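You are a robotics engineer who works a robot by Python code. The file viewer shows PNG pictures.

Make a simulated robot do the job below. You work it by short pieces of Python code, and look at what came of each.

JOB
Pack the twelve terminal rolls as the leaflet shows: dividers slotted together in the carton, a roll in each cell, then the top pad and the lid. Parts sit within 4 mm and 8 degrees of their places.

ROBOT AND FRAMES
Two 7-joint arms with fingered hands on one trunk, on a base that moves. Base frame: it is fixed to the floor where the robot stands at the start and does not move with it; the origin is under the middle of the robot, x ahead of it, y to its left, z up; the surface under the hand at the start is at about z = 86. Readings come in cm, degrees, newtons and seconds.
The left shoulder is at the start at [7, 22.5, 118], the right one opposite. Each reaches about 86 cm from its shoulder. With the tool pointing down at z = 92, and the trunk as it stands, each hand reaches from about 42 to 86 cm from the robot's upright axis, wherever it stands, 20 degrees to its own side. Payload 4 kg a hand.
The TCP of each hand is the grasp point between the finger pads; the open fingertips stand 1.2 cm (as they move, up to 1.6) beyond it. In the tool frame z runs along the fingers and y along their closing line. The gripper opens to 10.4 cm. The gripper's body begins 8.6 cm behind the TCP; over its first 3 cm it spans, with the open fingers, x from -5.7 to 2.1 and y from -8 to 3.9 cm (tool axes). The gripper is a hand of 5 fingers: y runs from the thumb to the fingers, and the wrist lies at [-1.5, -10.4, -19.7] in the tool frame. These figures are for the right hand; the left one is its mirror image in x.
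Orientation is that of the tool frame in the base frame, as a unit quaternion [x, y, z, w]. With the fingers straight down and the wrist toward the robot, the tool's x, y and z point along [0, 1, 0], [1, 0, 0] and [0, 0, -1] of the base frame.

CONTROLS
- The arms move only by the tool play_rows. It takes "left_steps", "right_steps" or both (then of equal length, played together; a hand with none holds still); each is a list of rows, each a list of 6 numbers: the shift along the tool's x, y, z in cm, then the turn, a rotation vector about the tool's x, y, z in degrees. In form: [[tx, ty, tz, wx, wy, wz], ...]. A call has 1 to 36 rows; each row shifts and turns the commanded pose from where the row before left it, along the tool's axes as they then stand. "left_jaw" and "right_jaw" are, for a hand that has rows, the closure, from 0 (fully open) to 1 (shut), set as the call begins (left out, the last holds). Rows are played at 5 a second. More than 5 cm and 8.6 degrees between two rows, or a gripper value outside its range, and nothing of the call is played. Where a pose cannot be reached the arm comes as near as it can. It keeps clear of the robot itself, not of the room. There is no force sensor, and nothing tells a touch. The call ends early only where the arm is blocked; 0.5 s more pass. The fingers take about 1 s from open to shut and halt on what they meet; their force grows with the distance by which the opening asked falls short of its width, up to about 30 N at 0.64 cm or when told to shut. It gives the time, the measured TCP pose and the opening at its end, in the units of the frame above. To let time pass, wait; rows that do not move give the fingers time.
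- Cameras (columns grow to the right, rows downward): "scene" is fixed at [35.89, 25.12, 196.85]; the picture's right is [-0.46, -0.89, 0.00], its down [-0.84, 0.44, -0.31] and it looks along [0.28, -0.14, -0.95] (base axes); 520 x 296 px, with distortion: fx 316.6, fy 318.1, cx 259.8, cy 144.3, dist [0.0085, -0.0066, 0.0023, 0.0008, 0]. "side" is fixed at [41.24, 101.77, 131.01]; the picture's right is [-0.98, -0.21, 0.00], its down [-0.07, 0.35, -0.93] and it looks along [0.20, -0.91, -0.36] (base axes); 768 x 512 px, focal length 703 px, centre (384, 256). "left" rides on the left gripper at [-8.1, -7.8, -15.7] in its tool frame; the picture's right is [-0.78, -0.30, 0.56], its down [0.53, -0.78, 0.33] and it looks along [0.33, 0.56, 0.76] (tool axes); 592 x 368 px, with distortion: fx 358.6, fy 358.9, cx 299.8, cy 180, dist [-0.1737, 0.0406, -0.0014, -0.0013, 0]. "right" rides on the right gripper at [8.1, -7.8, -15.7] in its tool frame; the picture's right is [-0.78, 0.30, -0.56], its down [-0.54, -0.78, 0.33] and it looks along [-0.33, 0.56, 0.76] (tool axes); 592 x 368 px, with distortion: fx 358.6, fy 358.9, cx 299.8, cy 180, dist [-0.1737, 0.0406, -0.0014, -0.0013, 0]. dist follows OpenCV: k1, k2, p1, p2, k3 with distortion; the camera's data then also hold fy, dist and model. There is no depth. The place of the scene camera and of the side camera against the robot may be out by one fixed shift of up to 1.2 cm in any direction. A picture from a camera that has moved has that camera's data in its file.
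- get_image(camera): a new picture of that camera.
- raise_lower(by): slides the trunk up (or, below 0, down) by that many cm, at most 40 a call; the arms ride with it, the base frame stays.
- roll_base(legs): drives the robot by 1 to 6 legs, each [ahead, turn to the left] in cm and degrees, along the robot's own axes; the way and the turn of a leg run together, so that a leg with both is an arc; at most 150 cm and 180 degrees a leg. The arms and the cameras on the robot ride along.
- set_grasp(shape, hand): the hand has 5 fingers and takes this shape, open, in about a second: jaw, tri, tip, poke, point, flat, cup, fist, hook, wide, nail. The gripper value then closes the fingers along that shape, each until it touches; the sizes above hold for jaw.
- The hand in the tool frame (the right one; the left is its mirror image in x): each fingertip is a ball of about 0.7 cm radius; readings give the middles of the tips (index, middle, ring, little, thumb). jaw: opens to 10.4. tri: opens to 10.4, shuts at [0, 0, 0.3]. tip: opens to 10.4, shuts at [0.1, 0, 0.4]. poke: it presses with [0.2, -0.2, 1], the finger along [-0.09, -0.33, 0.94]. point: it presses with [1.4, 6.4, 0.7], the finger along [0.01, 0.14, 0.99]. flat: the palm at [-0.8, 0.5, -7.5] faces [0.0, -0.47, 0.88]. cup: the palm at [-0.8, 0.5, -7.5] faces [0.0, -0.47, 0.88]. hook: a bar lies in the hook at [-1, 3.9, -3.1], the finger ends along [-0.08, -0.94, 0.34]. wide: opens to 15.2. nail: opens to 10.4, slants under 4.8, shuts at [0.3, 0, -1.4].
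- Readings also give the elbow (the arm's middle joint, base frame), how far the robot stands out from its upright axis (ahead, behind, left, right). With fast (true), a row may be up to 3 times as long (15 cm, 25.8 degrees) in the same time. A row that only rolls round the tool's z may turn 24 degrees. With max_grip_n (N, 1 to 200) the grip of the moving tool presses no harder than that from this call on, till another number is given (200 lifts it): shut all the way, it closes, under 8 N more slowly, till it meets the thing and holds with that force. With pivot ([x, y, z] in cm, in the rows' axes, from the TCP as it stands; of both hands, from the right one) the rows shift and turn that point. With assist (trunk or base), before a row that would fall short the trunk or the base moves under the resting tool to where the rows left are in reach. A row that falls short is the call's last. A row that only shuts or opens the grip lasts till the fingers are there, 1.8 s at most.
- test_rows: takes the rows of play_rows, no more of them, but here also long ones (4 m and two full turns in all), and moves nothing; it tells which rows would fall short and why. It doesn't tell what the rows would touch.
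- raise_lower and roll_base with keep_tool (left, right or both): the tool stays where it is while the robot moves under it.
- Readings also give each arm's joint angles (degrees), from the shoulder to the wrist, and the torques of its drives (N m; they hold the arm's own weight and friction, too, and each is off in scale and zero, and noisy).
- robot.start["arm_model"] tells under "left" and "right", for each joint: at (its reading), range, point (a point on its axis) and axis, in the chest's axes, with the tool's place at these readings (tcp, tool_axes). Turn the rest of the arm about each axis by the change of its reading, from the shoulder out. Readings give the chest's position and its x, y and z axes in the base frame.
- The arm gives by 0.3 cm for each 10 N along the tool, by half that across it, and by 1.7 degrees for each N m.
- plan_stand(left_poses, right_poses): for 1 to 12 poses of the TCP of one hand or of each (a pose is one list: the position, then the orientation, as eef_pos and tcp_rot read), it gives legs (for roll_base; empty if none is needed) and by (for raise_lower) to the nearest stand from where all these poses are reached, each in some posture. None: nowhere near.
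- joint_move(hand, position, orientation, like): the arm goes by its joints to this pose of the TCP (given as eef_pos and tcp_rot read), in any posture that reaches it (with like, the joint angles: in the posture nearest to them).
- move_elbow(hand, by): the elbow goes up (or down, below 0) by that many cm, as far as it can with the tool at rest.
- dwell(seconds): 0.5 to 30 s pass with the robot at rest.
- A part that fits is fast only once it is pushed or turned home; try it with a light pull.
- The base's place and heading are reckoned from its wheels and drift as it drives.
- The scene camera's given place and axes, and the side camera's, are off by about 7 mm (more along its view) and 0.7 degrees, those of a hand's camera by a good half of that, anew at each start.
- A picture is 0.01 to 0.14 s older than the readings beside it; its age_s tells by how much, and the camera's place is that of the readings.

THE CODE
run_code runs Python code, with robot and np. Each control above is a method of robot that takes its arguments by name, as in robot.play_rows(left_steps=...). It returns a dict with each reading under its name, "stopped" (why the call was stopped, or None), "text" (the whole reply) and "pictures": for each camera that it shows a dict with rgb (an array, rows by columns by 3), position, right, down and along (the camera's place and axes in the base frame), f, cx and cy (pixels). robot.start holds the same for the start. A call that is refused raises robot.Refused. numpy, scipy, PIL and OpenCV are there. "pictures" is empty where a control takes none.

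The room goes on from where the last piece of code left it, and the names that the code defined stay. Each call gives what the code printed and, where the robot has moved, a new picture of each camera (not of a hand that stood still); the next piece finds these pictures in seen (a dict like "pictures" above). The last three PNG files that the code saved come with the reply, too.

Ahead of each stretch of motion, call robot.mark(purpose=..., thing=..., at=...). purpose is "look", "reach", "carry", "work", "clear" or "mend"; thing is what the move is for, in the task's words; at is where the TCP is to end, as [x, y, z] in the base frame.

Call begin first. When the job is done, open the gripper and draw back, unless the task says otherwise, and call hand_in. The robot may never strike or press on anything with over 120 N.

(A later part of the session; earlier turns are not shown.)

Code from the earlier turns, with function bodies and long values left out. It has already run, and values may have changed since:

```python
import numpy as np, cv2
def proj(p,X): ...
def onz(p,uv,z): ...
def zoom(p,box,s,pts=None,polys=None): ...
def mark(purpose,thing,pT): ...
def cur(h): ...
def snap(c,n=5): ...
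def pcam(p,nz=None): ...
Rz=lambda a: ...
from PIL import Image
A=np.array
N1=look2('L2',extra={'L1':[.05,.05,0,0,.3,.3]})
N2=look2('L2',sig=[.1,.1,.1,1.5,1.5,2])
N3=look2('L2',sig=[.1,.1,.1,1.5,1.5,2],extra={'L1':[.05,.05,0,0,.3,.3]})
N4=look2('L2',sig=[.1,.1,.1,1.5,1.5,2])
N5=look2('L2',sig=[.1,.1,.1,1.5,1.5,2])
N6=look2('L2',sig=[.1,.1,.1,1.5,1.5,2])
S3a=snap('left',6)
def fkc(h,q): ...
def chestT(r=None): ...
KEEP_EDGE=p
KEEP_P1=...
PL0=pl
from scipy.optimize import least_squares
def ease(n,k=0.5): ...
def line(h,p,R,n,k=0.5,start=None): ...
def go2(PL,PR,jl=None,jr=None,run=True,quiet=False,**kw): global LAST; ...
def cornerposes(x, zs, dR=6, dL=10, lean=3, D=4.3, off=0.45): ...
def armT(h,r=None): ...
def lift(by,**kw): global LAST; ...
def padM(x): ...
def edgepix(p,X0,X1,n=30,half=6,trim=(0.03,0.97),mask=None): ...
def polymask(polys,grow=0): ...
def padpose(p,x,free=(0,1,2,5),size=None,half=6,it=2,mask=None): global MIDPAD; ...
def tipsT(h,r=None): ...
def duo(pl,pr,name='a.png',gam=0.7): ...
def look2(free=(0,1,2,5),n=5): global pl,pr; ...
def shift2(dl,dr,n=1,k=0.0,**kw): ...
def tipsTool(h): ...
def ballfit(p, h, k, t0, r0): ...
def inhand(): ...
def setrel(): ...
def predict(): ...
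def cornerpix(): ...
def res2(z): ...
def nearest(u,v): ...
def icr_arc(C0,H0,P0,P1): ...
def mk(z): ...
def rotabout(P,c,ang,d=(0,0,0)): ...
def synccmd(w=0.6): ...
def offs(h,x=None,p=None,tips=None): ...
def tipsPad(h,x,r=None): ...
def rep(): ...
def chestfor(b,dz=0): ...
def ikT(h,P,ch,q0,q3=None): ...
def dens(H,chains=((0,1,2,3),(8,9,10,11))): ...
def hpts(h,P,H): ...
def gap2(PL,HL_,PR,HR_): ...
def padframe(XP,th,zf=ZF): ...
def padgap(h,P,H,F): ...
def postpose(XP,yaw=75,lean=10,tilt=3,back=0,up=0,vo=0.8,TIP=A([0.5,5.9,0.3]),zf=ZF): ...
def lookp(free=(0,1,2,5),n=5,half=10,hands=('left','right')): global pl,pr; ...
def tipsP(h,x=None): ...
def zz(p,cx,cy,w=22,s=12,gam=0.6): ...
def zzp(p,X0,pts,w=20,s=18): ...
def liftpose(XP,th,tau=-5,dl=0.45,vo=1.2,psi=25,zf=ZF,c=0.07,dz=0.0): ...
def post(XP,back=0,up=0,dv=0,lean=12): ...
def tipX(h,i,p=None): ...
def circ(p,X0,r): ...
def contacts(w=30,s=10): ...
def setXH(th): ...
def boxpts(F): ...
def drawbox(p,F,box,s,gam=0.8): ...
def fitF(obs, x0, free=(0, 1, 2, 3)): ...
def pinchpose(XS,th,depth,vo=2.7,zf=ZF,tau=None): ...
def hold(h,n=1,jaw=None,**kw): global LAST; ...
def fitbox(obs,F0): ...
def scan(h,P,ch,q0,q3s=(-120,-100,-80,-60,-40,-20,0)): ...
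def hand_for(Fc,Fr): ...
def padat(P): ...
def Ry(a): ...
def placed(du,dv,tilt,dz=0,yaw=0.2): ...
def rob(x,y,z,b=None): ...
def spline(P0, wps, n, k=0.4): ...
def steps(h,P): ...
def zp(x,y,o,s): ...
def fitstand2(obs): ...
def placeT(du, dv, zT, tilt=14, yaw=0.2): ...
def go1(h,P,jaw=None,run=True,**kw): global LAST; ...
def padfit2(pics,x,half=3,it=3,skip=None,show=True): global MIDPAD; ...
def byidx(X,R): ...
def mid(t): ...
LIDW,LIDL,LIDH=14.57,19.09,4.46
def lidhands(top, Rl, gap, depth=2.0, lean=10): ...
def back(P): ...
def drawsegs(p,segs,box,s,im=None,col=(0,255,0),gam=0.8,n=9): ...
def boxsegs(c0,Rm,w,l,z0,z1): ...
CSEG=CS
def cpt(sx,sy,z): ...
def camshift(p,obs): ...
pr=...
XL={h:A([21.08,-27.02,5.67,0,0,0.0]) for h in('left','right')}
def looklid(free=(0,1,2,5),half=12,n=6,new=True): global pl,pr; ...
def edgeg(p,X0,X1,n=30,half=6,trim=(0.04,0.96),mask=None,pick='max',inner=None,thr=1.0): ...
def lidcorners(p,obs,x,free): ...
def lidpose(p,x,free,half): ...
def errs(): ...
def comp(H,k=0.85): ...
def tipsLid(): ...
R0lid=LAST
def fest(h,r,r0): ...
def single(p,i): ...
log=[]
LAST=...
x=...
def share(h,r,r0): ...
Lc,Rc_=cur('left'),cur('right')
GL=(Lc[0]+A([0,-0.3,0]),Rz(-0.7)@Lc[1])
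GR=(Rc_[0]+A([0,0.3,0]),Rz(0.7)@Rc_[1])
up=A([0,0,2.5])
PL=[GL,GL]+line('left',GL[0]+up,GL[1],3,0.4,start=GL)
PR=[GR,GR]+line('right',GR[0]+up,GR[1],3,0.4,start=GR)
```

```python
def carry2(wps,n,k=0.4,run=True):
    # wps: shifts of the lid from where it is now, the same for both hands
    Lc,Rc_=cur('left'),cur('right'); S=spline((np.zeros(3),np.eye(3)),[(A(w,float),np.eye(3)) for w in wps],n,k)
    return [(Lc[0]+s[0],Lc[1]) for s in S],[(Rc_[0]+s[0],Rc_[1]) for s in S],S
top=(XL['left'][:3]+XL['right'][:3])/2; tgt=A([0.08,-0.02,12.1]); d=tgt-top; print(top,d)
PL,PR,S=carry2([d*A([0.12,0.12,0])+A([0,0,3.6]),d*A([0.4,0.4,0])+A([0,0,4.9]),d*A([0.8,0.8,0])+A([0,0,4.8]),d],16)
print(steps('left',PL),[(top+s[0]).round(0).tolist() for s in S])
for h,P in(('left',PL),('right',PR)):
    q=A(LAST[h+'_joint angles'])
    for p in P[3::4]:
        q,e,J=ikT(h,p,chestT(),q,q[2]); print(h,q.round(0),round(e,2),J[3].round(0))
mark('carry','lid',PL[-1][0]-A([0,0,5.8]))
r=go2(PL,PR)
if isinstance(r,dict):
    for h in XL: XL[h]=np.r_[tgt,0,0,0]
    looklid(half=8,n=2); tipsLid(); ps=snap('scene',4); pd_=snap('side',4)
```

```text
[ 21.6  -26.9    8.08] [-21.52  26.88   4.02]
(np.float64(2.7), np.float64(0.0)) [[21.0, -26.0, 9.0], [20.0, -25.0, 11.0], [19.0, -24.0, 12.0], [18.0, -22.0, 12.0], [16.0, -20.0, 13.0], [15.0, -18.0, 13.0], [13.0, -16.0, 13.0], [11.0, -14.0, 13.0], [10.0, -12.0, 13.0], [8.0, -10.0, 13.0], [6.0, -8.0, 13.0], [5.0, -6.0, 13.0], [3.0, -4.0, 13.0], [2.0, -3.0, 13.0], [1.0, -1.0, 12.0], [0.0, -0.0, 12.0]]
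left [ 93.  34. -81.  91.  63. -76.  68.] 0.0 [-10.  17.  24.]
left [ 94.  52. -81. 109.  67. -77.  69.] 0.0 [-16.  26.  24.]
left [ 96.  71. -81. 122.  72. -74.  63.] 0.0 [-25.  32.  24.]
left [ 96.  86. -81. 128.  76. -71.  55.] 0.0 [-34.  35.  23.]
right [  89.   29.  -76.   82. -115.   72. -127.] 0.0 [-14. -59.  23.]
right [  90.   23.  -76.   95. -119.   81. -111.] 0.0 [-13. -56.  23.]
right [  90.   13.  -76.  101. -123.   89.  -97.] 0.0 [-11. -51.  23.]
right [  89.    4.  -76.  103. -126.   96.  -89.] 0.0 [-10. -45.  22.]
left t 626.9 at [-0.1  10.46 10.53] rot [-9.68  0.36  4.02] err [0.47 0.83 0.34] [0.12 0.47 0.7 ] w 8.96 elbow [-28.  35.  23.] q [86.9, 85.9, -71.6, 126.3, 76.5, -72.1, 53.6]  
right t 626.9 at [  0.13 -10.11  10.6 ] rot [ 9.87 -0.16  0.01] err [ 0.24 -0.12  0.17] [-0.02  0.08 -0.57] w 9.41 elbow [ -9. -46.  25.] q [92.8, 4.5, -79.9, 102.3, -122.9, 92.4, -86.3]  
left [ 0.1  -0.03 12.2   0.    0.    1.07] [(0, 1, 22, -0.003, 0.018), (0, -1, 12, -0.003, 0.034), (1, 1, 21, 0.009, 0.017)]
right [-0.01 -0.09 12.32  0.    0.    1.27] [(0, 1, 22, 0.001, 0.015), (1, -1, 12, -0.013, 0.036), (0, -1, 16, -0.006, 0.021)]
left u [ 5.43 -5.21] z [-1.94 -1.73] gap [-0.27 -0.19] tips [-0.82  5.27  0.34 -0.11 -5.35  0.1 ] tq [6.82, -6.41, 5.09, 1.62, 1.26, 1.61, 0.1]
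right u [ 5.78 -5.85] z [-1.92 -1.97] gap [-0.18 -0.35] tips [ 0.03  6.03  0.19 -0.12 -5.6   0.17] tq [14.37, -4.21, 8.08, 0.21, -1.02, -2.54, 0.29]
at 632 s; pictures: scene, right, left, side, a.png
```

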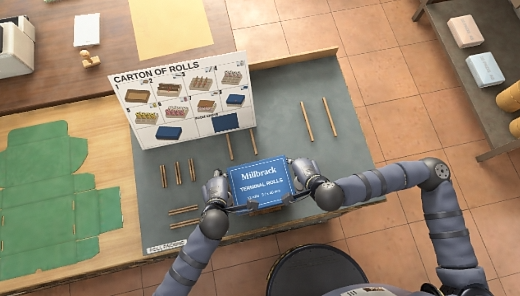

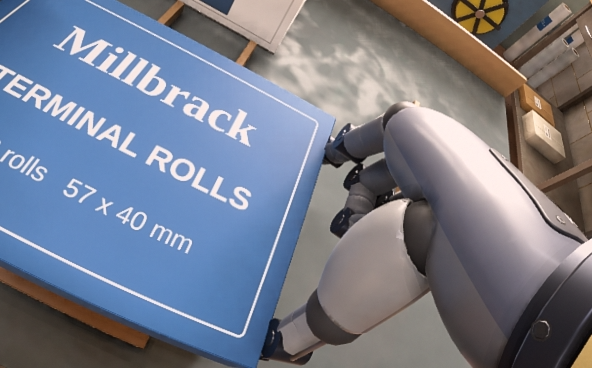

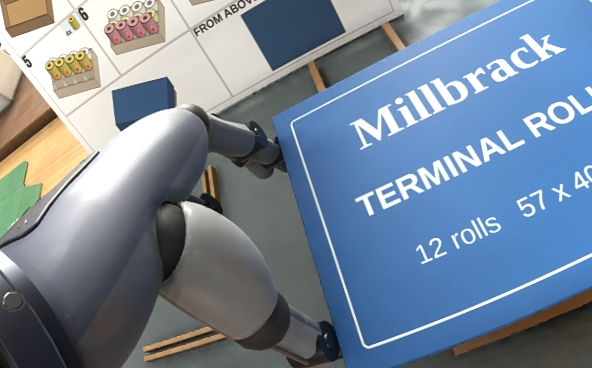

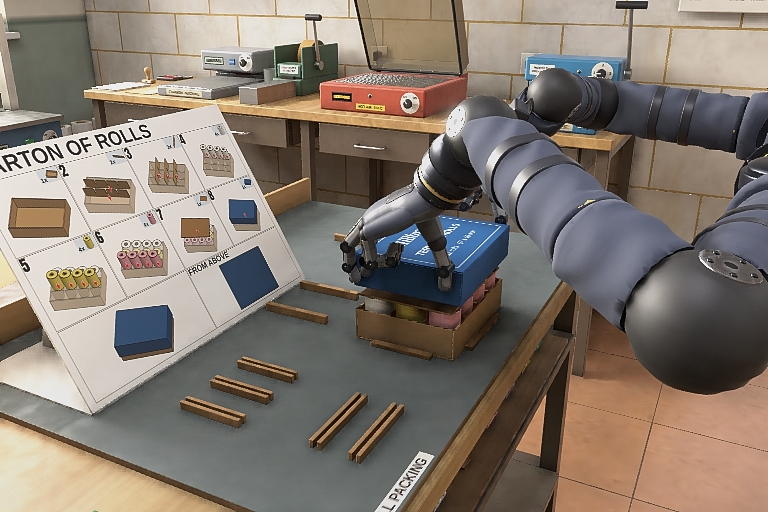

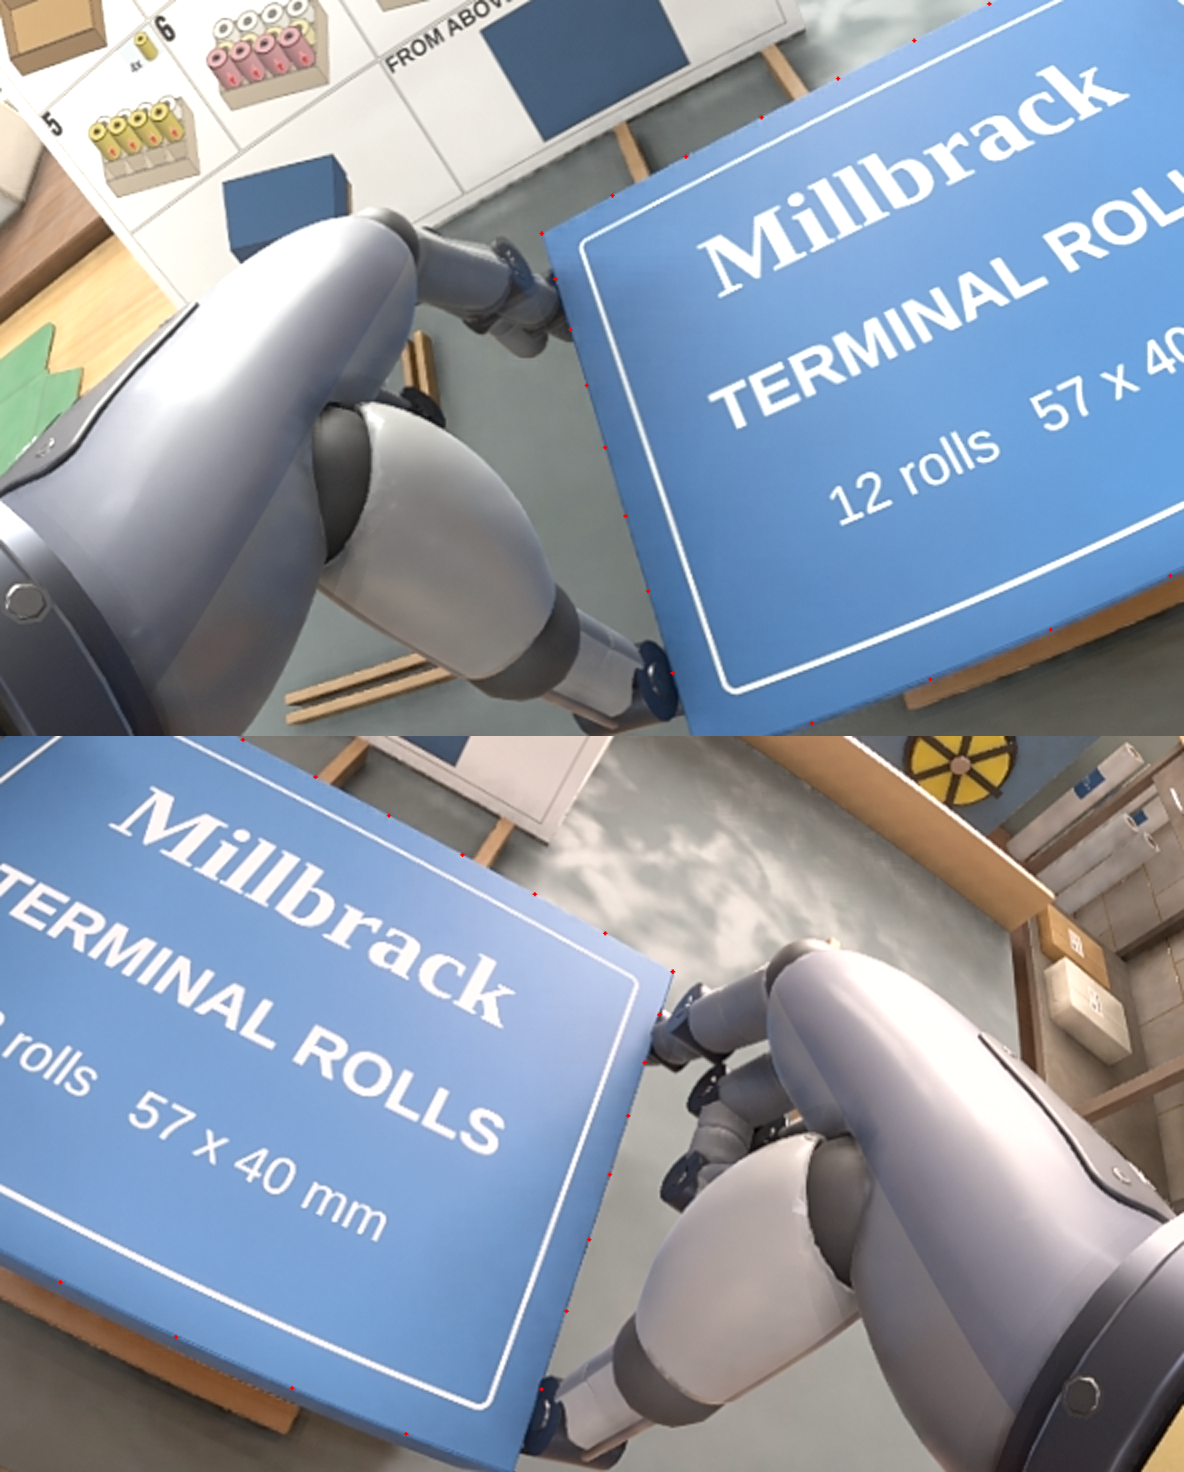

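```python
fr=[]
for i in range(14): fr.append(snap('left',1))
x=XL['left'].copy()
for p in fr:
    x,info=lidpose(p,x,(0,1,2,5),7); print(x[[0,1,2,5]],end=' ')
print()
pl=fr[-1]; XL['left']=x; pd_=snap('side',2); ps=snap('scene',2)
LS=boxsegs(x[:3],padM(x),LIDW,LIDL,-LIDH,0)
a=drawsegs(pd_,LS,(335,205,525,365),6,im=drawsegs(pd_,CSEG,(335,205,525,365),6),col=(255,0,0))
b_=drawsegs(ps,LS[::3],(210,146,315,222),8,col=(255,0,0))
Image.fromarray(np.vstack([a,np.pad(b_,((0,0),(0,300),(0,0)))])).save('a.png')
```

```text
[ 0.03 -0.04 12.21  1.07] [ 0.02 -0.04 12.21  1.06] [ 0.03 -0.05 12.21  1.06] [ 0.03 -0.05 12.2   1.07] [ 0.03 -0.04 12.2   1.07] [ 0.03 -0.04 12.2   1.06] [ 0.03 -0.05 12.2   1.07] [ 0.03 -0.05 12.21  1.08] [ 0.03 -0.05 12.21  1.07] [ 0.02 -0.04 12.18  1.03] [ 0.04 -0.04 12.18  1.04] [ 0.06 -0.04 12.2   0.95] [ 0.07 -0.05 12.21  0.98] [ 0.06 -0.04 12.18  1.03]
at 641 s; pictures: a.png
```

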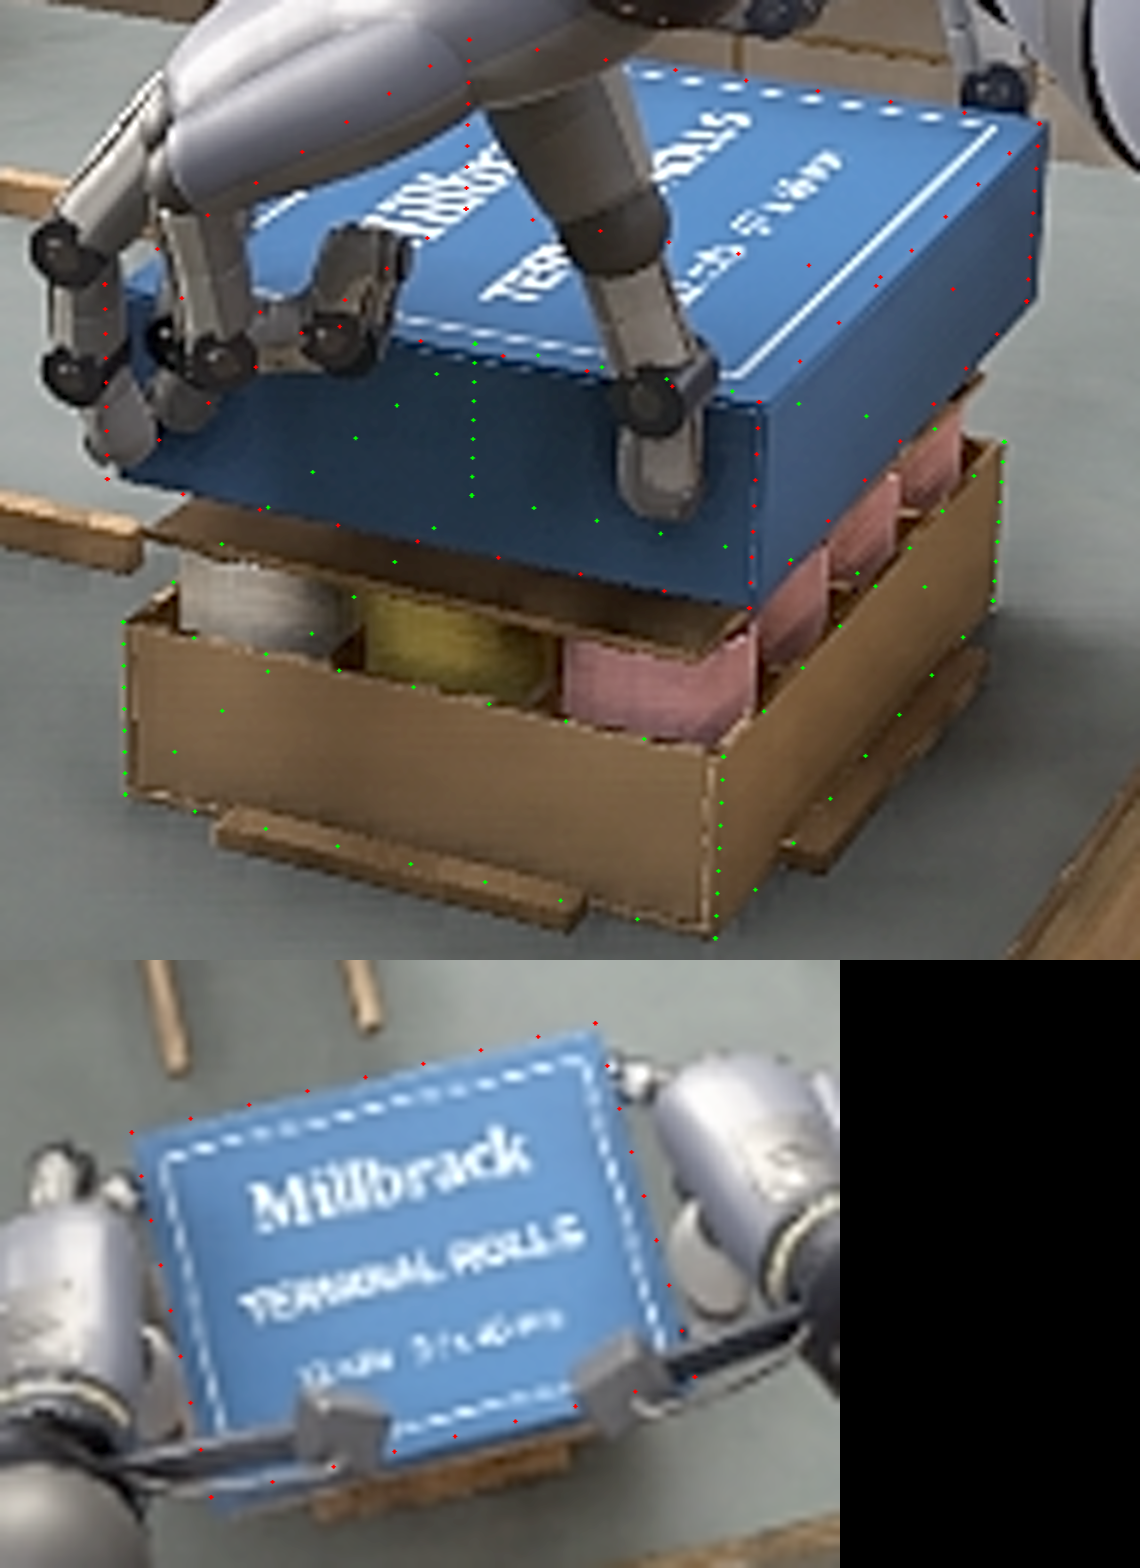

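```python
def blue(im): return (im[...,2]-im[...,0])/(im.sum(-1)+40)*300
def segfit(pics,spec,x0,dims,free,prior=None,half=3,it=3,verbose=True):
    # spec: {cam:[(corner a, corner b, t0, t1)]}, corners (sx,sy,top?) of a box whose top centre is x[:3]
    w,l,hh=dims; x=A(x0,float).copy()
    P=lambda y,k:y[:3]+padM(y)@A([k[0]*w/2,k[1]*l/2,0 if k[2] else -hh])
    for k in range(it):
        obs=[]
        for p in pics:
            for a,b,t0,t1 in spec[p['cam']]:
                n=int(np.clip(np.linalg.norm(A(proj(pcam(p),P(x,a))).ravel()[:2]-A(proj(pcam(p),P(x,b))).ravel()[:2])*(t1-t0)/2.5,4,30))
                e=edgeg(p,P(x,a),P(x,b),n=n,half=half if k==0 else 2.25,trim=(t0,t1),thr=0.4)
                if len(e)>2: obs.append((p,pcam(p),a,b,e))
        def res(y):
            o=[]
            for p,c,a,b,e in obs:
                Q=A(proj(c,A([P(y,a)*(1-t)+P(y,b)*t for t in np.linspace(0,1,9)])))[:,:2]
                i=np.clip(np.linalg.norm(e[:,None]-(Q[1:]+Q[:-1])[None]/2,axis=2).argmin(1),0,7); d=Q[i+1]-Q[i]; d/=np.linalg.norm(d,axis=1,keepdims=True)
                o.append((e-Q[i])[:,0]*-d[:,1]+(e-Q[i])[:,1]*d[:,0])
            return o
        def f(z):
            y=x.copy(); y[list(free)]=z; o=[r_/np.sqrt(len(r_))*3 for r_ in res(y)]
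            if prior: o.append(A([(y[i]-m)/s*0.5 for i,(m,s) in prior.items()]))
            return np.concatenate(o)
        s=least_squares(f,x[list(free)],loss='soft_l1',f_scale=0.3); x[list(free)]=s.x
    if verbose: print(x,[(p['cam'][:2],round(float(np.median(r_)),2),round(float(np.std(r_)),2)) for (p,c,a,b,e),r_ in zip(obs,res(x))])
    return x
SPL={'side':[((-1,-1,1),(-1,-1,0),0.15,0.85),((-1,1,1),(-1,1,0),0.15,0.85),((1,1,0),(-1,1,0),0.12,0.95),((-1,1,0),(-1,-1,0),0.05,0.95),((-1,1,1),(-1,-1,1),0.05,0.95),((1,-1,1),(-1,-1,1),0.35,0.8)],
     'scene':[((1,1,1),(1,-1,1),0.05,0.95),((1,1,1),(-1,1,1),0.25,0.55),((1,-1,1),(-1,-1,1),0.25,0.6),((-1,1,1),(-1,-1,1),0.42,0.72)]}
SPC={'side':[((-1,-1,1),(-1,-1,0),0.15,0.85),((1,1,1),(1,1,0),0.15,0.85),((-1,1,1),(-1,1,0),0.15,0.85),((1,1,1),(-1,1,1),0.08,0.95),((-1,1,1),(-1,-1,1),0.05,0.9),((1,1,0),(-1,1,0),0.02,0.15),((1,1,0),(-1,1,0),0.83,0.98),((-1,1,0),(-1,-1,0),0.02,0.15)]}
pd_=snap('side',8); ps=snap('scene',8)
xc=segfit([pd_],SPC,[0.08,-0.02,4.21,0,0,0.2],(13.97,18.51,4.21),(0,1,5))
xl=segfit([pd_,ps],SPL,[-0.2,-0.04,12.2,0,0,1.05],(LIDW,LIDL,LIDH),(0,1,2,3,4,5),prior={3:(0,1),4:(0,1)})
xl1=segfit([pd_],SPL,xl,(LIDW,LIDL,LIDH),(0,1,2,3,4,5),prior={3:(0,1),4:(0,1),2:(12.25,0.1)})
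xl2=segfit([ps],SPL,xl,(LIDW,LIDL,LIDH),(0,1,5))
for h,p in(('left',pl),('right',pr)): print(h,lidpose(p,XL[h],(0,1,2,3,4,5),4)[0])
```

```text
[ 0.14 -0.14  4.21  0.    0.   -0.32] [('si', 0.15, 0.11), ('si', -0.57, 0.06), ('si', 0.23, 0.4), ('si', 0.21, 0.46), ('si', 0.25, 0.73), ('si', -0.04, 0.79), ('si', -0.06, 0.14), ('si', 0.04, 0.73)]
[-0.42  0.67 12.43  0.52  0.03  1.15] [('si', -0.11, 0.12), ('si', -0.06, 0.82), ('si', -0.08, 0.15), ('si', 0.27, 0.69), ('si', -0.27, 0.26), ('si', 0.14, 0.47), ('sc', 0.46, 0.98), ('sc', 0.56, 0.79), ('sc', -0.07, 0.1), ('sc', -1.13, 0.06)]
[-0.29  0.27 12.26  0.35  0.09  1.07] [('si', -0.1, 0.13), ('si', -0.04, 0.85), ('si', -0.06, 0.15), ('si', 0.26, 0.68), ('si', -0.32, 0.23), ('si', 0.28, 0.49)]
[-0.06  0.66 12.43  0.52  0.03  1.46] [('sc', 0.54, 0.81), ('sc', -0.02, 0.8), ('sc', 0.03, 0.18), ('sc', -0.18, 0.14)]
left [ 0.03  0.   12.16 -0.5  -0.41  0.71]
right [-0.04  0.05 12.73 -0.43  2.9   0.8 ]
at 648 s; pictures: none, as the robot has not moved
```

```python
found={}
def walk(o,name,depth=0):
    if isinstance(o,dict):
        if 'rgb' in o and 'cam' in o:
            if o['cam'] in('left','right'): found.setdefault(id(o),(o,name))
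            return
        if depth<3:
            for k,v in list(o.items())[:400]: walk(v,f'{name}[{k!r}]',depth+1)
    elif isinstance(o,(list,tuple)) and depth<3:
        for i,v in enumerate(o[:400]): walk(v,f'{name}[{i}]',depth+1)
for k,v in list(globals().items()):
    if k not in('found',) and not k.startswith('__'): walk(v,k)
rows=sorted([(o.get('r',{}).get('t',-1) if isinstance(o.get('r'),dict) else -1,o['cam'],nm,o.get('stand')) for o,nm in found.values()])
print(len(rows)); print([r_ for r_ in rows if r_[0]>120 and r_[0]<600])
```

```text
140
[(121.8, 'left', 'H8', 1), (124.1, 'left', 'H9', 1), (128.6, 'right', 'J1', 1), (130.3, 'right', 'J2', 1), (131.0, 'right', 'J3', 1), (132.3, 'right', 'J4', 1), (134.7, 'left', 'J5l', 1), (134.7, 'right', 'J5', 1), (138.5, 'left', 'K1', 1), (138.5, 'right', 'K1r', 1), (140.2, 'left', 'K2', 1), (141.6, 'left', 'K3', 1), (142.5, 'left', 'K4', 1), (143.9, 'left', 'K5', 1), (145.1, 'left', 'K6', 1), (147.3, 'left', 'K7', 1), (147.3, 'right', 'K7r', 1), (151.0, 'left', 'M1', 1), (151.0, 'right', 'M1r', 1), (152.7, 'left', 'M2', 1), (154.2, 'left', 'M3', 1), (159.6, 'left', 'N1[0]', 1), (159.6, 'right', 'N1[1]', 1), (160.9, 'left', 'N2[0]', 1), (160.9, 'right', 'N2[1]', 1), (162.4, 'left', 'N3[0]', 1), (162.4, 'right', 'N3[1]', 1), (163.2, 'left', 'N4[0]', 1), (163.2, 'right', 'N4[1]', 1), (164.8, 'left', 'N5[0]', 1), (164.8, 'right', 'N5[1]', 1), (165.9, 'left', 'N6[0]', 1), (165.9, 'right', 'N6[1]', 1), (167.6, 'left', "EV[21]['pic']", 1), (167.6, 'right', "EV[20]['pic']", 1), (172.5, 'left', 'S3a', 1), (322.9, 'right', 'KEEP_EDGE', 2), (396.9, 'right', 'KEEP_P1', 3), (408.1, 'left', 'PL0', 3), (408.1, 'right', 'PR0', 3), (413.5, 'left', 'pics[0]', 4), (413.5, 'right', 'pics[1]', 4), (418.3, 'left', 'PL1', 4), (418.3, 'right',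 'PR1', 4), (424.2, 'right', 'KEEP_PADOVER', 4), (427.6, 'left', 'pl_new', 4), (427.6, 'right', 'pr_new', 4), (430.2, 'right', 'KEEP_FLOOR', 4), (461.5, 'left', 'cl', 5), (465.5, 'left', 'KEEP_NAIL', 5), (485.5, 'left', 'PIX0[0]', 5), (485.5, 'right', 'PIX0[1]', 5), (538.4, 'left', 'PRE[0]', 7), (538.4, 'right', 'PRE[1]', 7), (550.4, 'left', 'obs[4][0]', 7), (550.4, 'right', 'obs[0][0]', 7), (558.5, 'right', 'oR[0][0]', 7), (572.7, 'right', 'c', 7), (574.7, 'left', 'oL[0][0]', 8), (588.8, 'left', 'obsS[0][0]', 9), (588.8, 'right', 'obsS[4][0]', 9), (596.0, 'left', 'pl2', 9), (596.0, 'right', 'pr2', 9)]
at 648 s; pictures: none, as the robot has not moved
```

```python
print([p['cam'] for p in N6],[p['cam'] for p in N1])
ims=[np.asarray(p['rgb']).astype(np.uint8) for p in (N1[0],N1[1],N6[0],N6[1],S3a,KEEP_EDGE,KEEP_P1,PL0)]
Image.fromarray(np.vstack([np.hstack(ims[i:i+2]) for i in range(0,8,2)])).save('a.png')
```

```text
['left', 'right'] ['left', 'right']
at 648 s; pictures: a.png
```

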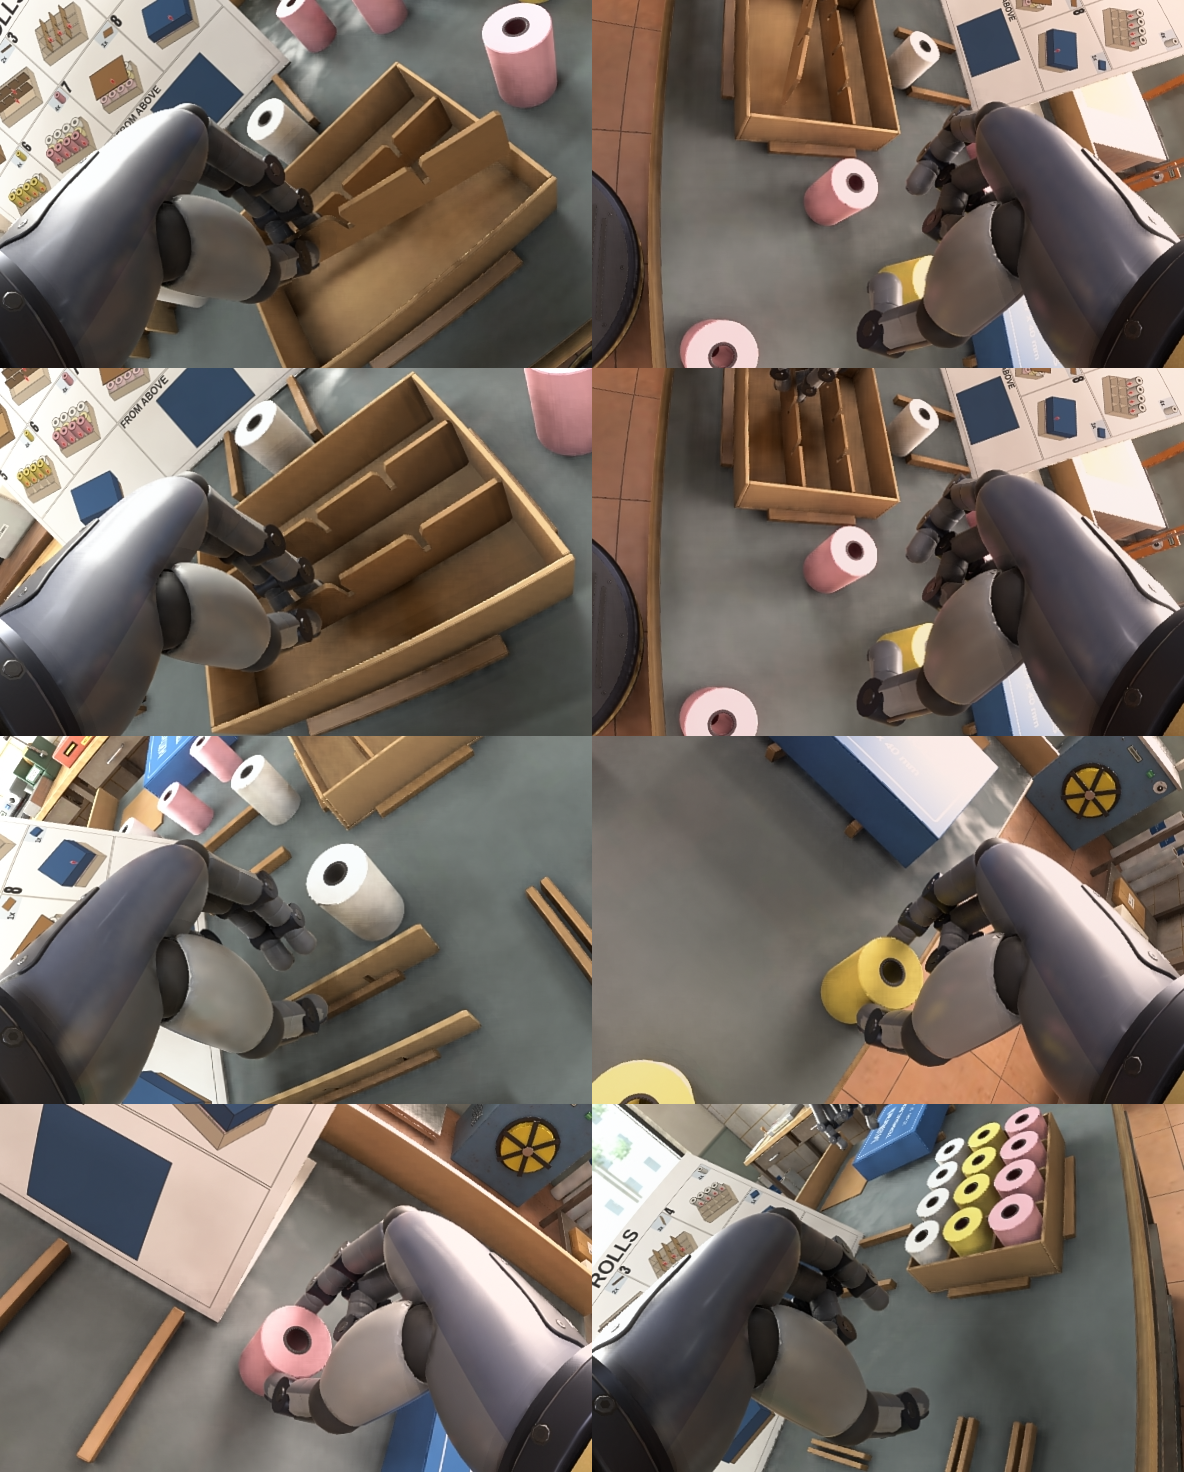

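```python
found={}
def walk(o,name,depth=0):
    if isinstance(o,dict):
        if 'rgb' in o and 'cam' in o:
            if o['cam'] in('side',): found.setdefault(id(o),(o,name))
            return
        if depth<3:
            for k,v in list(o.items())[:400]: walk(v,f'{name}[{k!r}]',depth+1)
    elif isinstance(o,(list,tuple)) and depth<3:
        for i,v in enumerate(o[:400]): walk(v,f'{name}[{i}]',depth+1)
for k,v in list(globals().items()):
    if k not in('found',) and not k.startswith('__'): walk(v,k)
sides=sorted([((o.get('r') or {}).get('t',-1),nm,o) for o,nm in found.values()],key=lambda z:z[0])
for t,nm,o in sides:
    if t>100:
        try: print(t,nm,end=' '); segfit([o],SPC,[0.08,-0.02,4.21,0,0,0.2],(13.97,18.51,4.21),(0,1,5),verbose=True)
        except Exception as e: print(e)
def gz(p,box,s,gam=0.7):
    m=np.clip(np.asarray(zoom(p,box,s)).astype(float),0,255); return np.clip((m/255)**gam*280,0,255).astype(np.uint8)
Image.fromarray(gz(N6[0],(190,0,592,368),3)).save('a.png')
```

```text
104.8 H1s [ 0.15 -0.01  4.21  0.    0.   -0.33] [('si', -0.2, 0.1), ('si', -0.87, 0.83), ('si', -0.04, 0.68), ('si', 0.36, 0.77), ('si', -1.38, 0.7), ('si', -0.58, 0.8), ('si', 0.17, 0.68), ('si', 0.58, 0.89)]
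107.7 H2s [ 0.21  0.    4.21  0.    0.   -0.07] [('si', -0.78, 0.11), ('si', -0.69, 1.1), ('si', 0.07, 0.33), ('si', 0.45, 0.82), ('si', -1.08, 0.07), ('si', 0.65, 0.33), ('si', -0.25, 0.13), ('si', 0.82, 0.45)]
128.6 J1s [ 0.14  0.    4.21  0.    0.   -0.3 ] [('si', -0.14, 0.1), ('si', -0.52, 0.92), ('si', 0.45, 0.69), ('si', 0.23, 0.89), ('si', -1.51, 0.96), ('si', -0.18, 0.76), ('si', -0.54, 0.69), ('si', 0.58, 0.99)]
172.5 S3s [ 0.18 -0.22  4.21  0.    0.   -0.2 ] [('si', -0.08, 0.1), ('si', -0.42, 0.36), ('si', 0.5, 0.27), ('si', -0.35, 0.33), ('si', -1.26, 0.78), ('si', 0.57, 0.3), ('si', 0.29, 0.18), ('si', 1.2, 0.06)]
216.0 s [ 0.09 -0.16  4.21  0.    0.    0.41] [('si', -0.26, 0.67), ('si', 0.06, 0.44), ('si', -0.09, 0.16), ('si', -0.46, 0.22), ('si', -1.32, 0.64), ('si', 0.23, 0.6), ('si', 1.42, 0.05), ('si', 0.59, 0.37)]
427.6 pd_new [ 0.18 -0.19  4.21  0.    0.   -0.16] [('si', -0.18, 0.12), ('si', -0.55, 0.07), ('si', 0.38, 0.28), ('si', -0.22, 0.85), ('si', -1.19, 0.34), ('si', 0.38, 0.71), ('si', 0.18, 0.22), ('si', 0.75, 0.3)]
577.8 oD[0][0] [ 0.07 -0.11  4.21  0.    0.   -0.23] [('si', 0.54, 0.74), ('si', -0.25, 0.09), ('si', 0.35, 0.2), ('si', -0.38, 0.71), ('si', -0.11, 0.94), ('si', -0.05, 0.71), ('si', 1.19, 0.66), ('si', 0.74, 0.12)]
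626.9 pd_ [ 0.14 -0.14  4.21  0.    0.   -0.32] [('si', 0.15, 0.11), ('si', -0.57, 0.06), ('si', 0.23, 0.4), ('si', 0.21, 0.46), ('si', 0.25, 0.73), ('si', -0.04, 0.79), ('si', -0.06, 0.14), ('si', 0.04, 0.73)]
at 648 s; pictures: a.png
```

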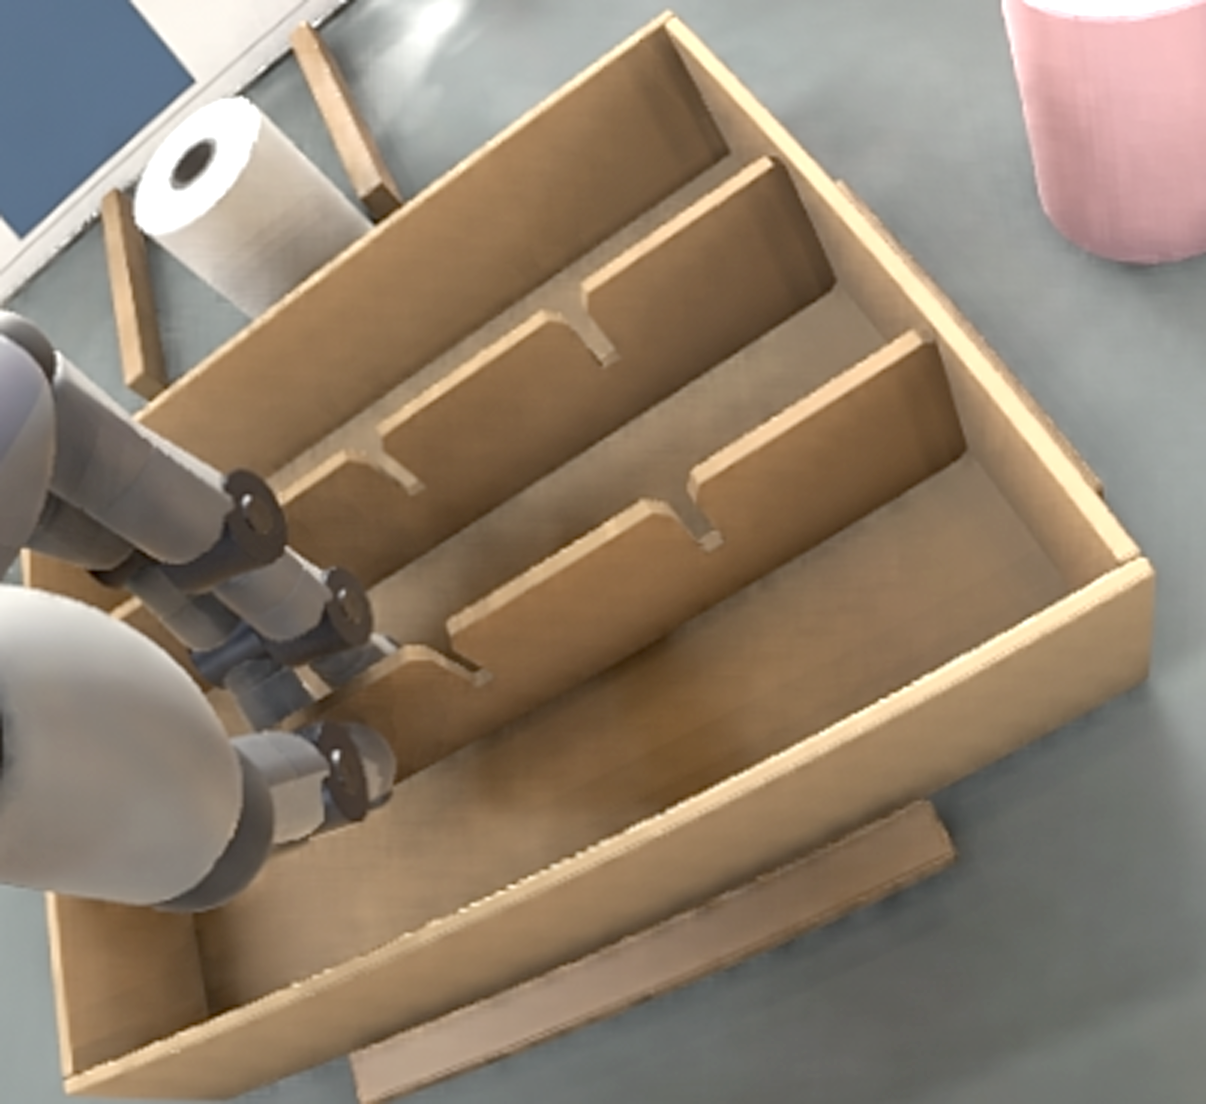

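```python
old=[o for t,nm,o in sides if nm=='S3s'][0]; old2=[o for t,nm,o in sides if nm=='pd_new'][0]
def prof(p,box,ax):
    x0,y0,x1,y1=box; im=np.asarray(p['rgb'],float)[y0:y1,x0:x1]; v=(im[...,0]-im[...,2])/(im.sum(-1)+30); l=im.sum(-1)/im.sum(-1).mean(); return v.mean(ax),l.mean(ax)
def shift(a,b):
    s=np.arange(-2,2,0.02); x=np.arange(len(a)); a=(a-a.mean())/a.std(); b=(b-b.mean())/b.std()
    return s[np.argmin([((np.interp(x[2:-2]+d,x,b)-a[2:-2])**2).sum() for d in s])]
for nm,box,ax in(('far-left vertical',(348,312,366,334),0),('near-right vertical',(492,284,510,300),0),('near-left vertical',(446,335,462,356),0),('left bottom',(436,348,450,366),1),('left bottom far',(358,330,368,346),1),('left batten (fixed)',(395,344,410,362),1)):
    print(nm,[[round(shift(a,b),2) for a,b in zip(prof(o,box,ax),prof(pd_,box,ax))] for o in (old,old2)])
for nm,p in(('N1l',N1[0]),('N4l',N4[0]),('N5l',N5[0]),('N6l',N6[0]),('N6r',N6[1]),('PL0',PL0)):
    print(nm,A(pcam(p)['position']),p.get('objs',{}).get('C',(0,None))[1],p.get('nz'))
```

```text
far-left vertical [[np.float64(0.34), np.float64(0.0)], [np.float64(0.24), np.float64(0.0)]]
near-right vertical [[np.float64(0.06), np.float64(-0.14)], [np.float64(0.1), np.float64(0.0)]]
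near-left vertical [[np.float64(0.16), np.float64(0.0)], [np.float64(0.04), np.float64(0.0)]]
left bottom [[np.float64(-0.08), np.float64(-0.14)], [np.float64(0.04), np.float64(-0.02)]]
left bottom far [[np.float64(-0.08), np.float64(-0.18)], [np.float64(-0.12), np.float64(-0.18)]]
left batten (fixed) [[np.float64(-0.02), np.float64(0.0)], [np.float64(-0.06), np.float64(-0.02)]]
N1l [-12.64  -3.35  22.96] [0.08 0.02 0.   0.   0.   0.09] [ 0.05  0.01  0.02 -0.01 -0.05  0.05]
N4l [-11.07  -5.96  18.36] [ 0.08 -0.01  0.    0.    0.    0.03] [-0.01  0.04 -0.03  0.04  0.03  0.02]
N5l [-11.11  -6.25  17.97] [ 0.08 -0.    0.    0.    0.    0.05] [ 0.08  0.02 -0.03 -0.04  0.02 -0.02]
N6l [-11.29  -6.11  17.95] [ 0.08 -0.    0.    0.    0.    0.01] [ 0.09 -0.03 -0.12 -0.04  0.03  0.02]
N6r [-12.59 -22.63  28.  ] [ 0.08 -0.    0.    0.    0.    0.01] [-0.03  0.    0.   -0.1   0.04  0.14]
PL0 [-15.74  28.16  24.24] None None
at 648 s; pictures: none, as the robot has not moved
```

```python
c=pcam(N6[0])
for hb in(0.6,0.8,1.0): print(hb,[onz(c,zp(x,y,(190,0),3),hb)[:2].round(2).tolist() for x,y in((926,800),(955,853),(351,1053),(362,1100))])
c=pcam(N1[0]); 
Image.fromarray(np.vstack([np.hstack([gz(N1[0],(360,235,560,368),3),gz(N6[1],(100,0,300,133),3)]),np.hstack([gz(N5[0],(300,235,520,368),3)[:,:600],gz(PL0,(400,20,600,153),3)[:,:576].repeat(1,0) if False else np.pad(gz(PL0,(400,20,592,153),3),((0,0),(0,24),(0,0)))])])).save('a.png')
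pl=snap('left',3); pr=snap('right',3)
Image.fromarray(np.vstack([gz(pl,(432,268,592,368),7,0.55),gz(pr,(0,258,160,358),7,0.55)])).save('b.png')
```

```text
0.6 [[-7.14, -5.5], [-8.03, -5.51], [-7.09, 5.47], [-7.96, 5.47]]
0.8 [[-7.19, -5.51], [-8.07, -5.52], [-7.14, 5.34], [-8.0, 5.34]]
1.0 [[-7.23, -5.52], [-8.1, -5.52], [-7.18, 5.21], [-8.04, 5.2]]
at 651 s; pictures: a.png, b.png
```

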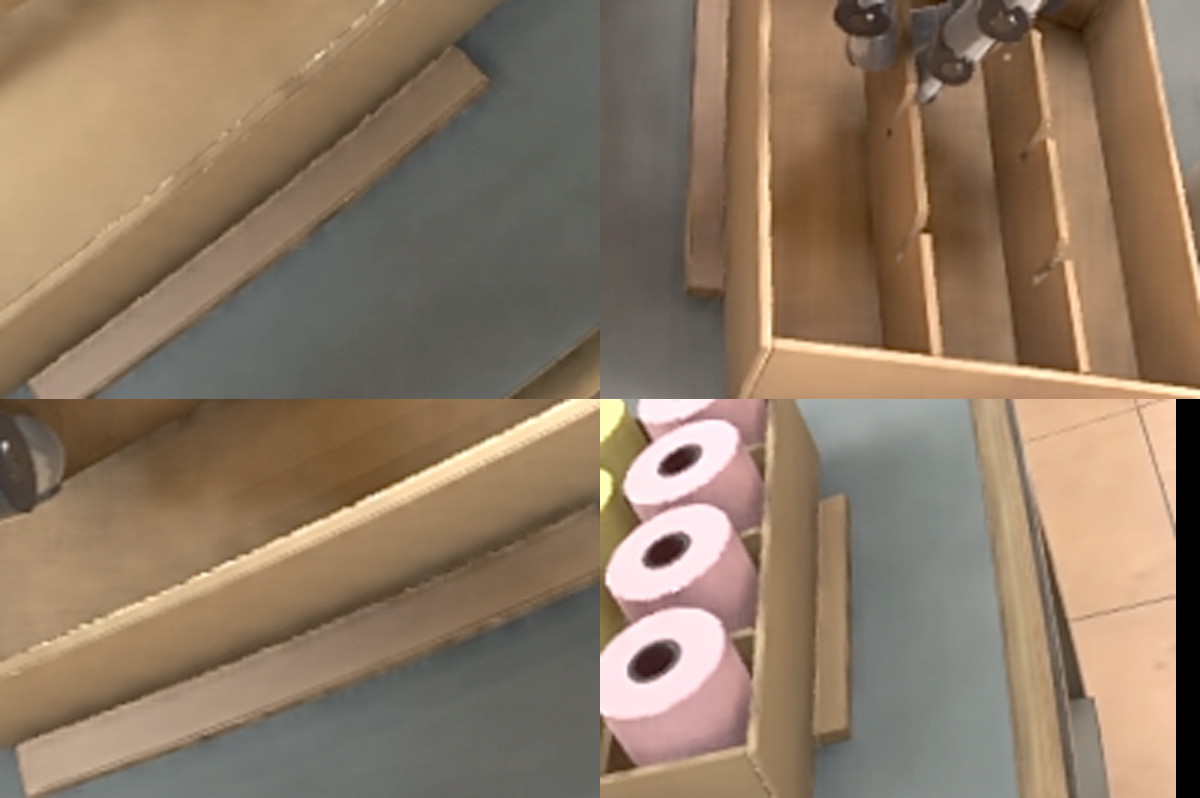

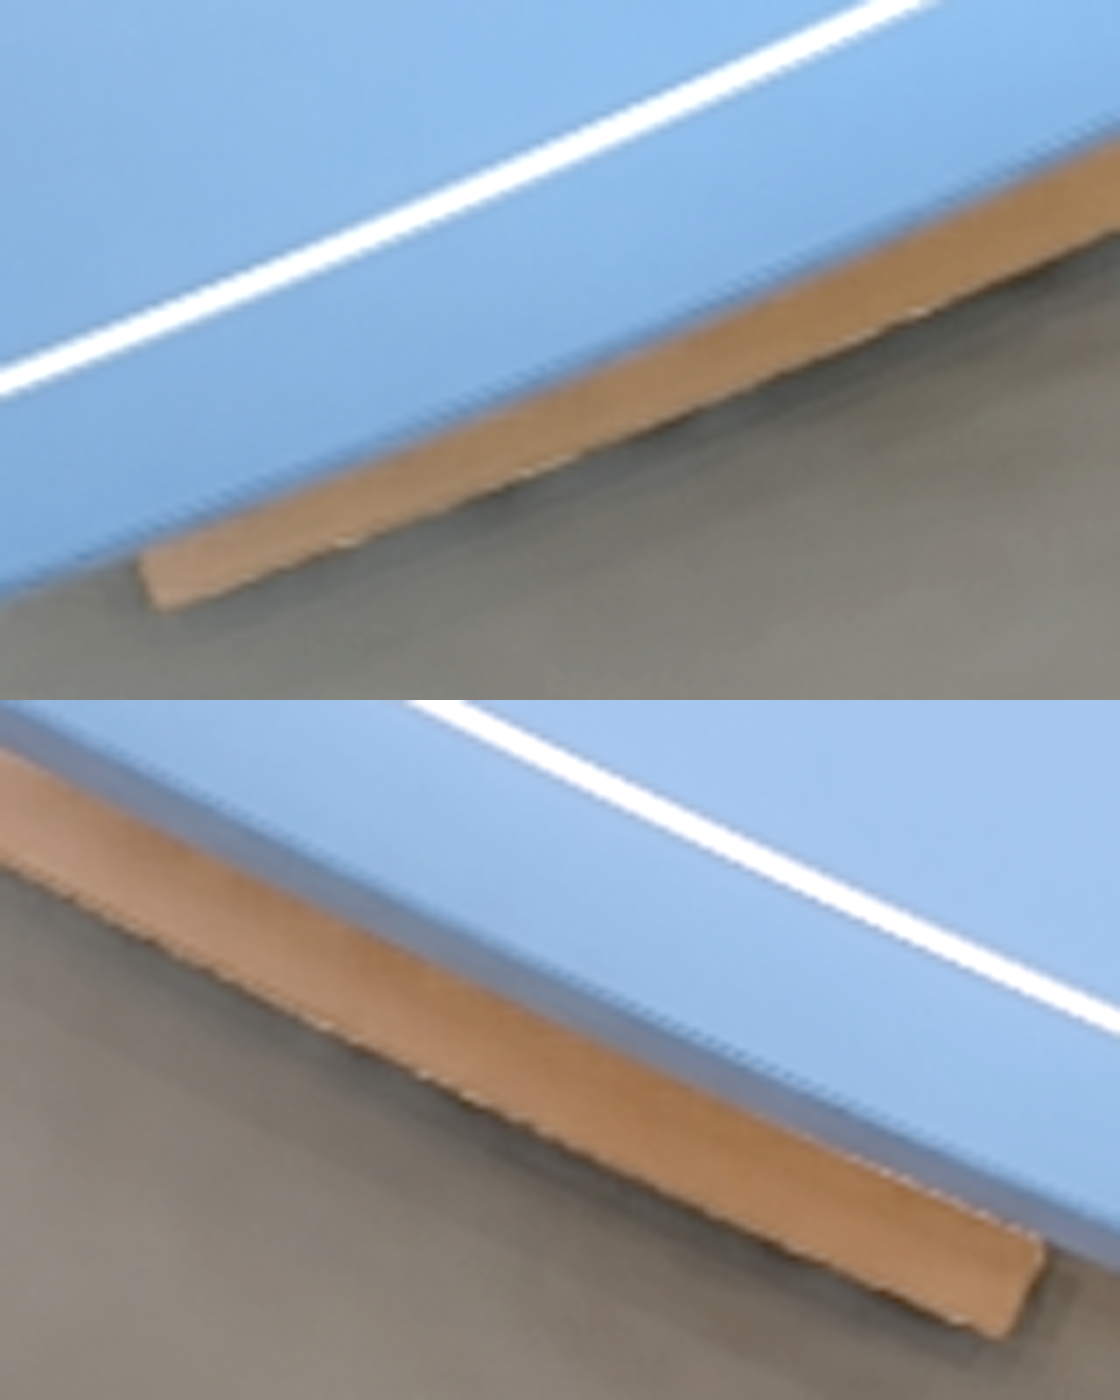

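```python
HB=0.6
def linept(p,X0,X1,z,half=3,n=24,trim=(0.05,0.95),thr=0.4):
    e=edgeg(p,A(X0),A(X1),n=n,half=half,trim=trim,thr=thr); c=pcam(p); return A([onz(c,uv,z)[:2] for uv in e]).reshape(-1,2)
def robl(X):
    s=least_squares(lambda z:X[:,0]-z[0]+np.radians(z[1])*X[:,1],[X[:,0].mean(),0],loss='cauchy',f_scale=0.01); return s.x,np.median(np.abs(s.fun))
for nm,p in(('N1l',N1[0]),('N2l',N2[0]),('N3l',N3[0]),('N4l',N4[0]),('N5l',N5[0]),('N6l',N6[0])):
    o=[nm,p['objs']['C'][1][[0,1,5]]]
    for lab,u0,z in(('near bottom',-8.05,0),('back top',-7.12,HB)):
        X=linept(p,[u0,-5.5,z],[u0,5.5,z],z,half=2.5); o+=[lab,robl(X)[0]]
    X=linept(p,[-6.9,-9,4.21],[-6.9,9,4.21],4.21,half=2); o+=['rim',robl(X)[0]]
    for v0 in(-5.5,5.5):
        X=linept(p,[-7.95,v0,HB],[-7.2,v0,HB],HB,half=3,n=6,trim=(0.2,0.8)); o+=[np.median(X[:,1]).round(2) if len(X) else None]
    print(*o)
```

```text
N1l [0.08 0.02 0.09] near bottom [-7.96 -0.18] back top [-7.1 -0. ] rim [-6.87  0.23] -5.49 None
N2l [0.07 0.02 0.11] near bottom [-7.96 -0.18] back top [-7.1   0.04] rim [-6.89 -0.1 ] -5.5 None
N3l [ 0.08 -0.01  0.06] near bottom [-7.97 -0.24] back top [-7.09 -0.09] rim [-6.9  -0.02] -5.51 5.49
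N4l [ 0.08 -0.01  0.03] near bottom [-7.97 -0.17] back top [-7.1  -0.08] rim [-6.9  -0.03] -5.53 5.51
N5l [ 0.08 -0.    0.05] near bottom [-7.97 -0.19] back top [-7.09 -0.06] rim [-6.9  -0.02] -5.54 5.52
N6l [ 0.08 -0.    0.01] near bottom [-7.97 -0.22] back top [-7.09 -0.03] rim [-6.89 -0.1 ] -5.53 5.51
at 651 s; pictures: none, as the robot has not moved
```

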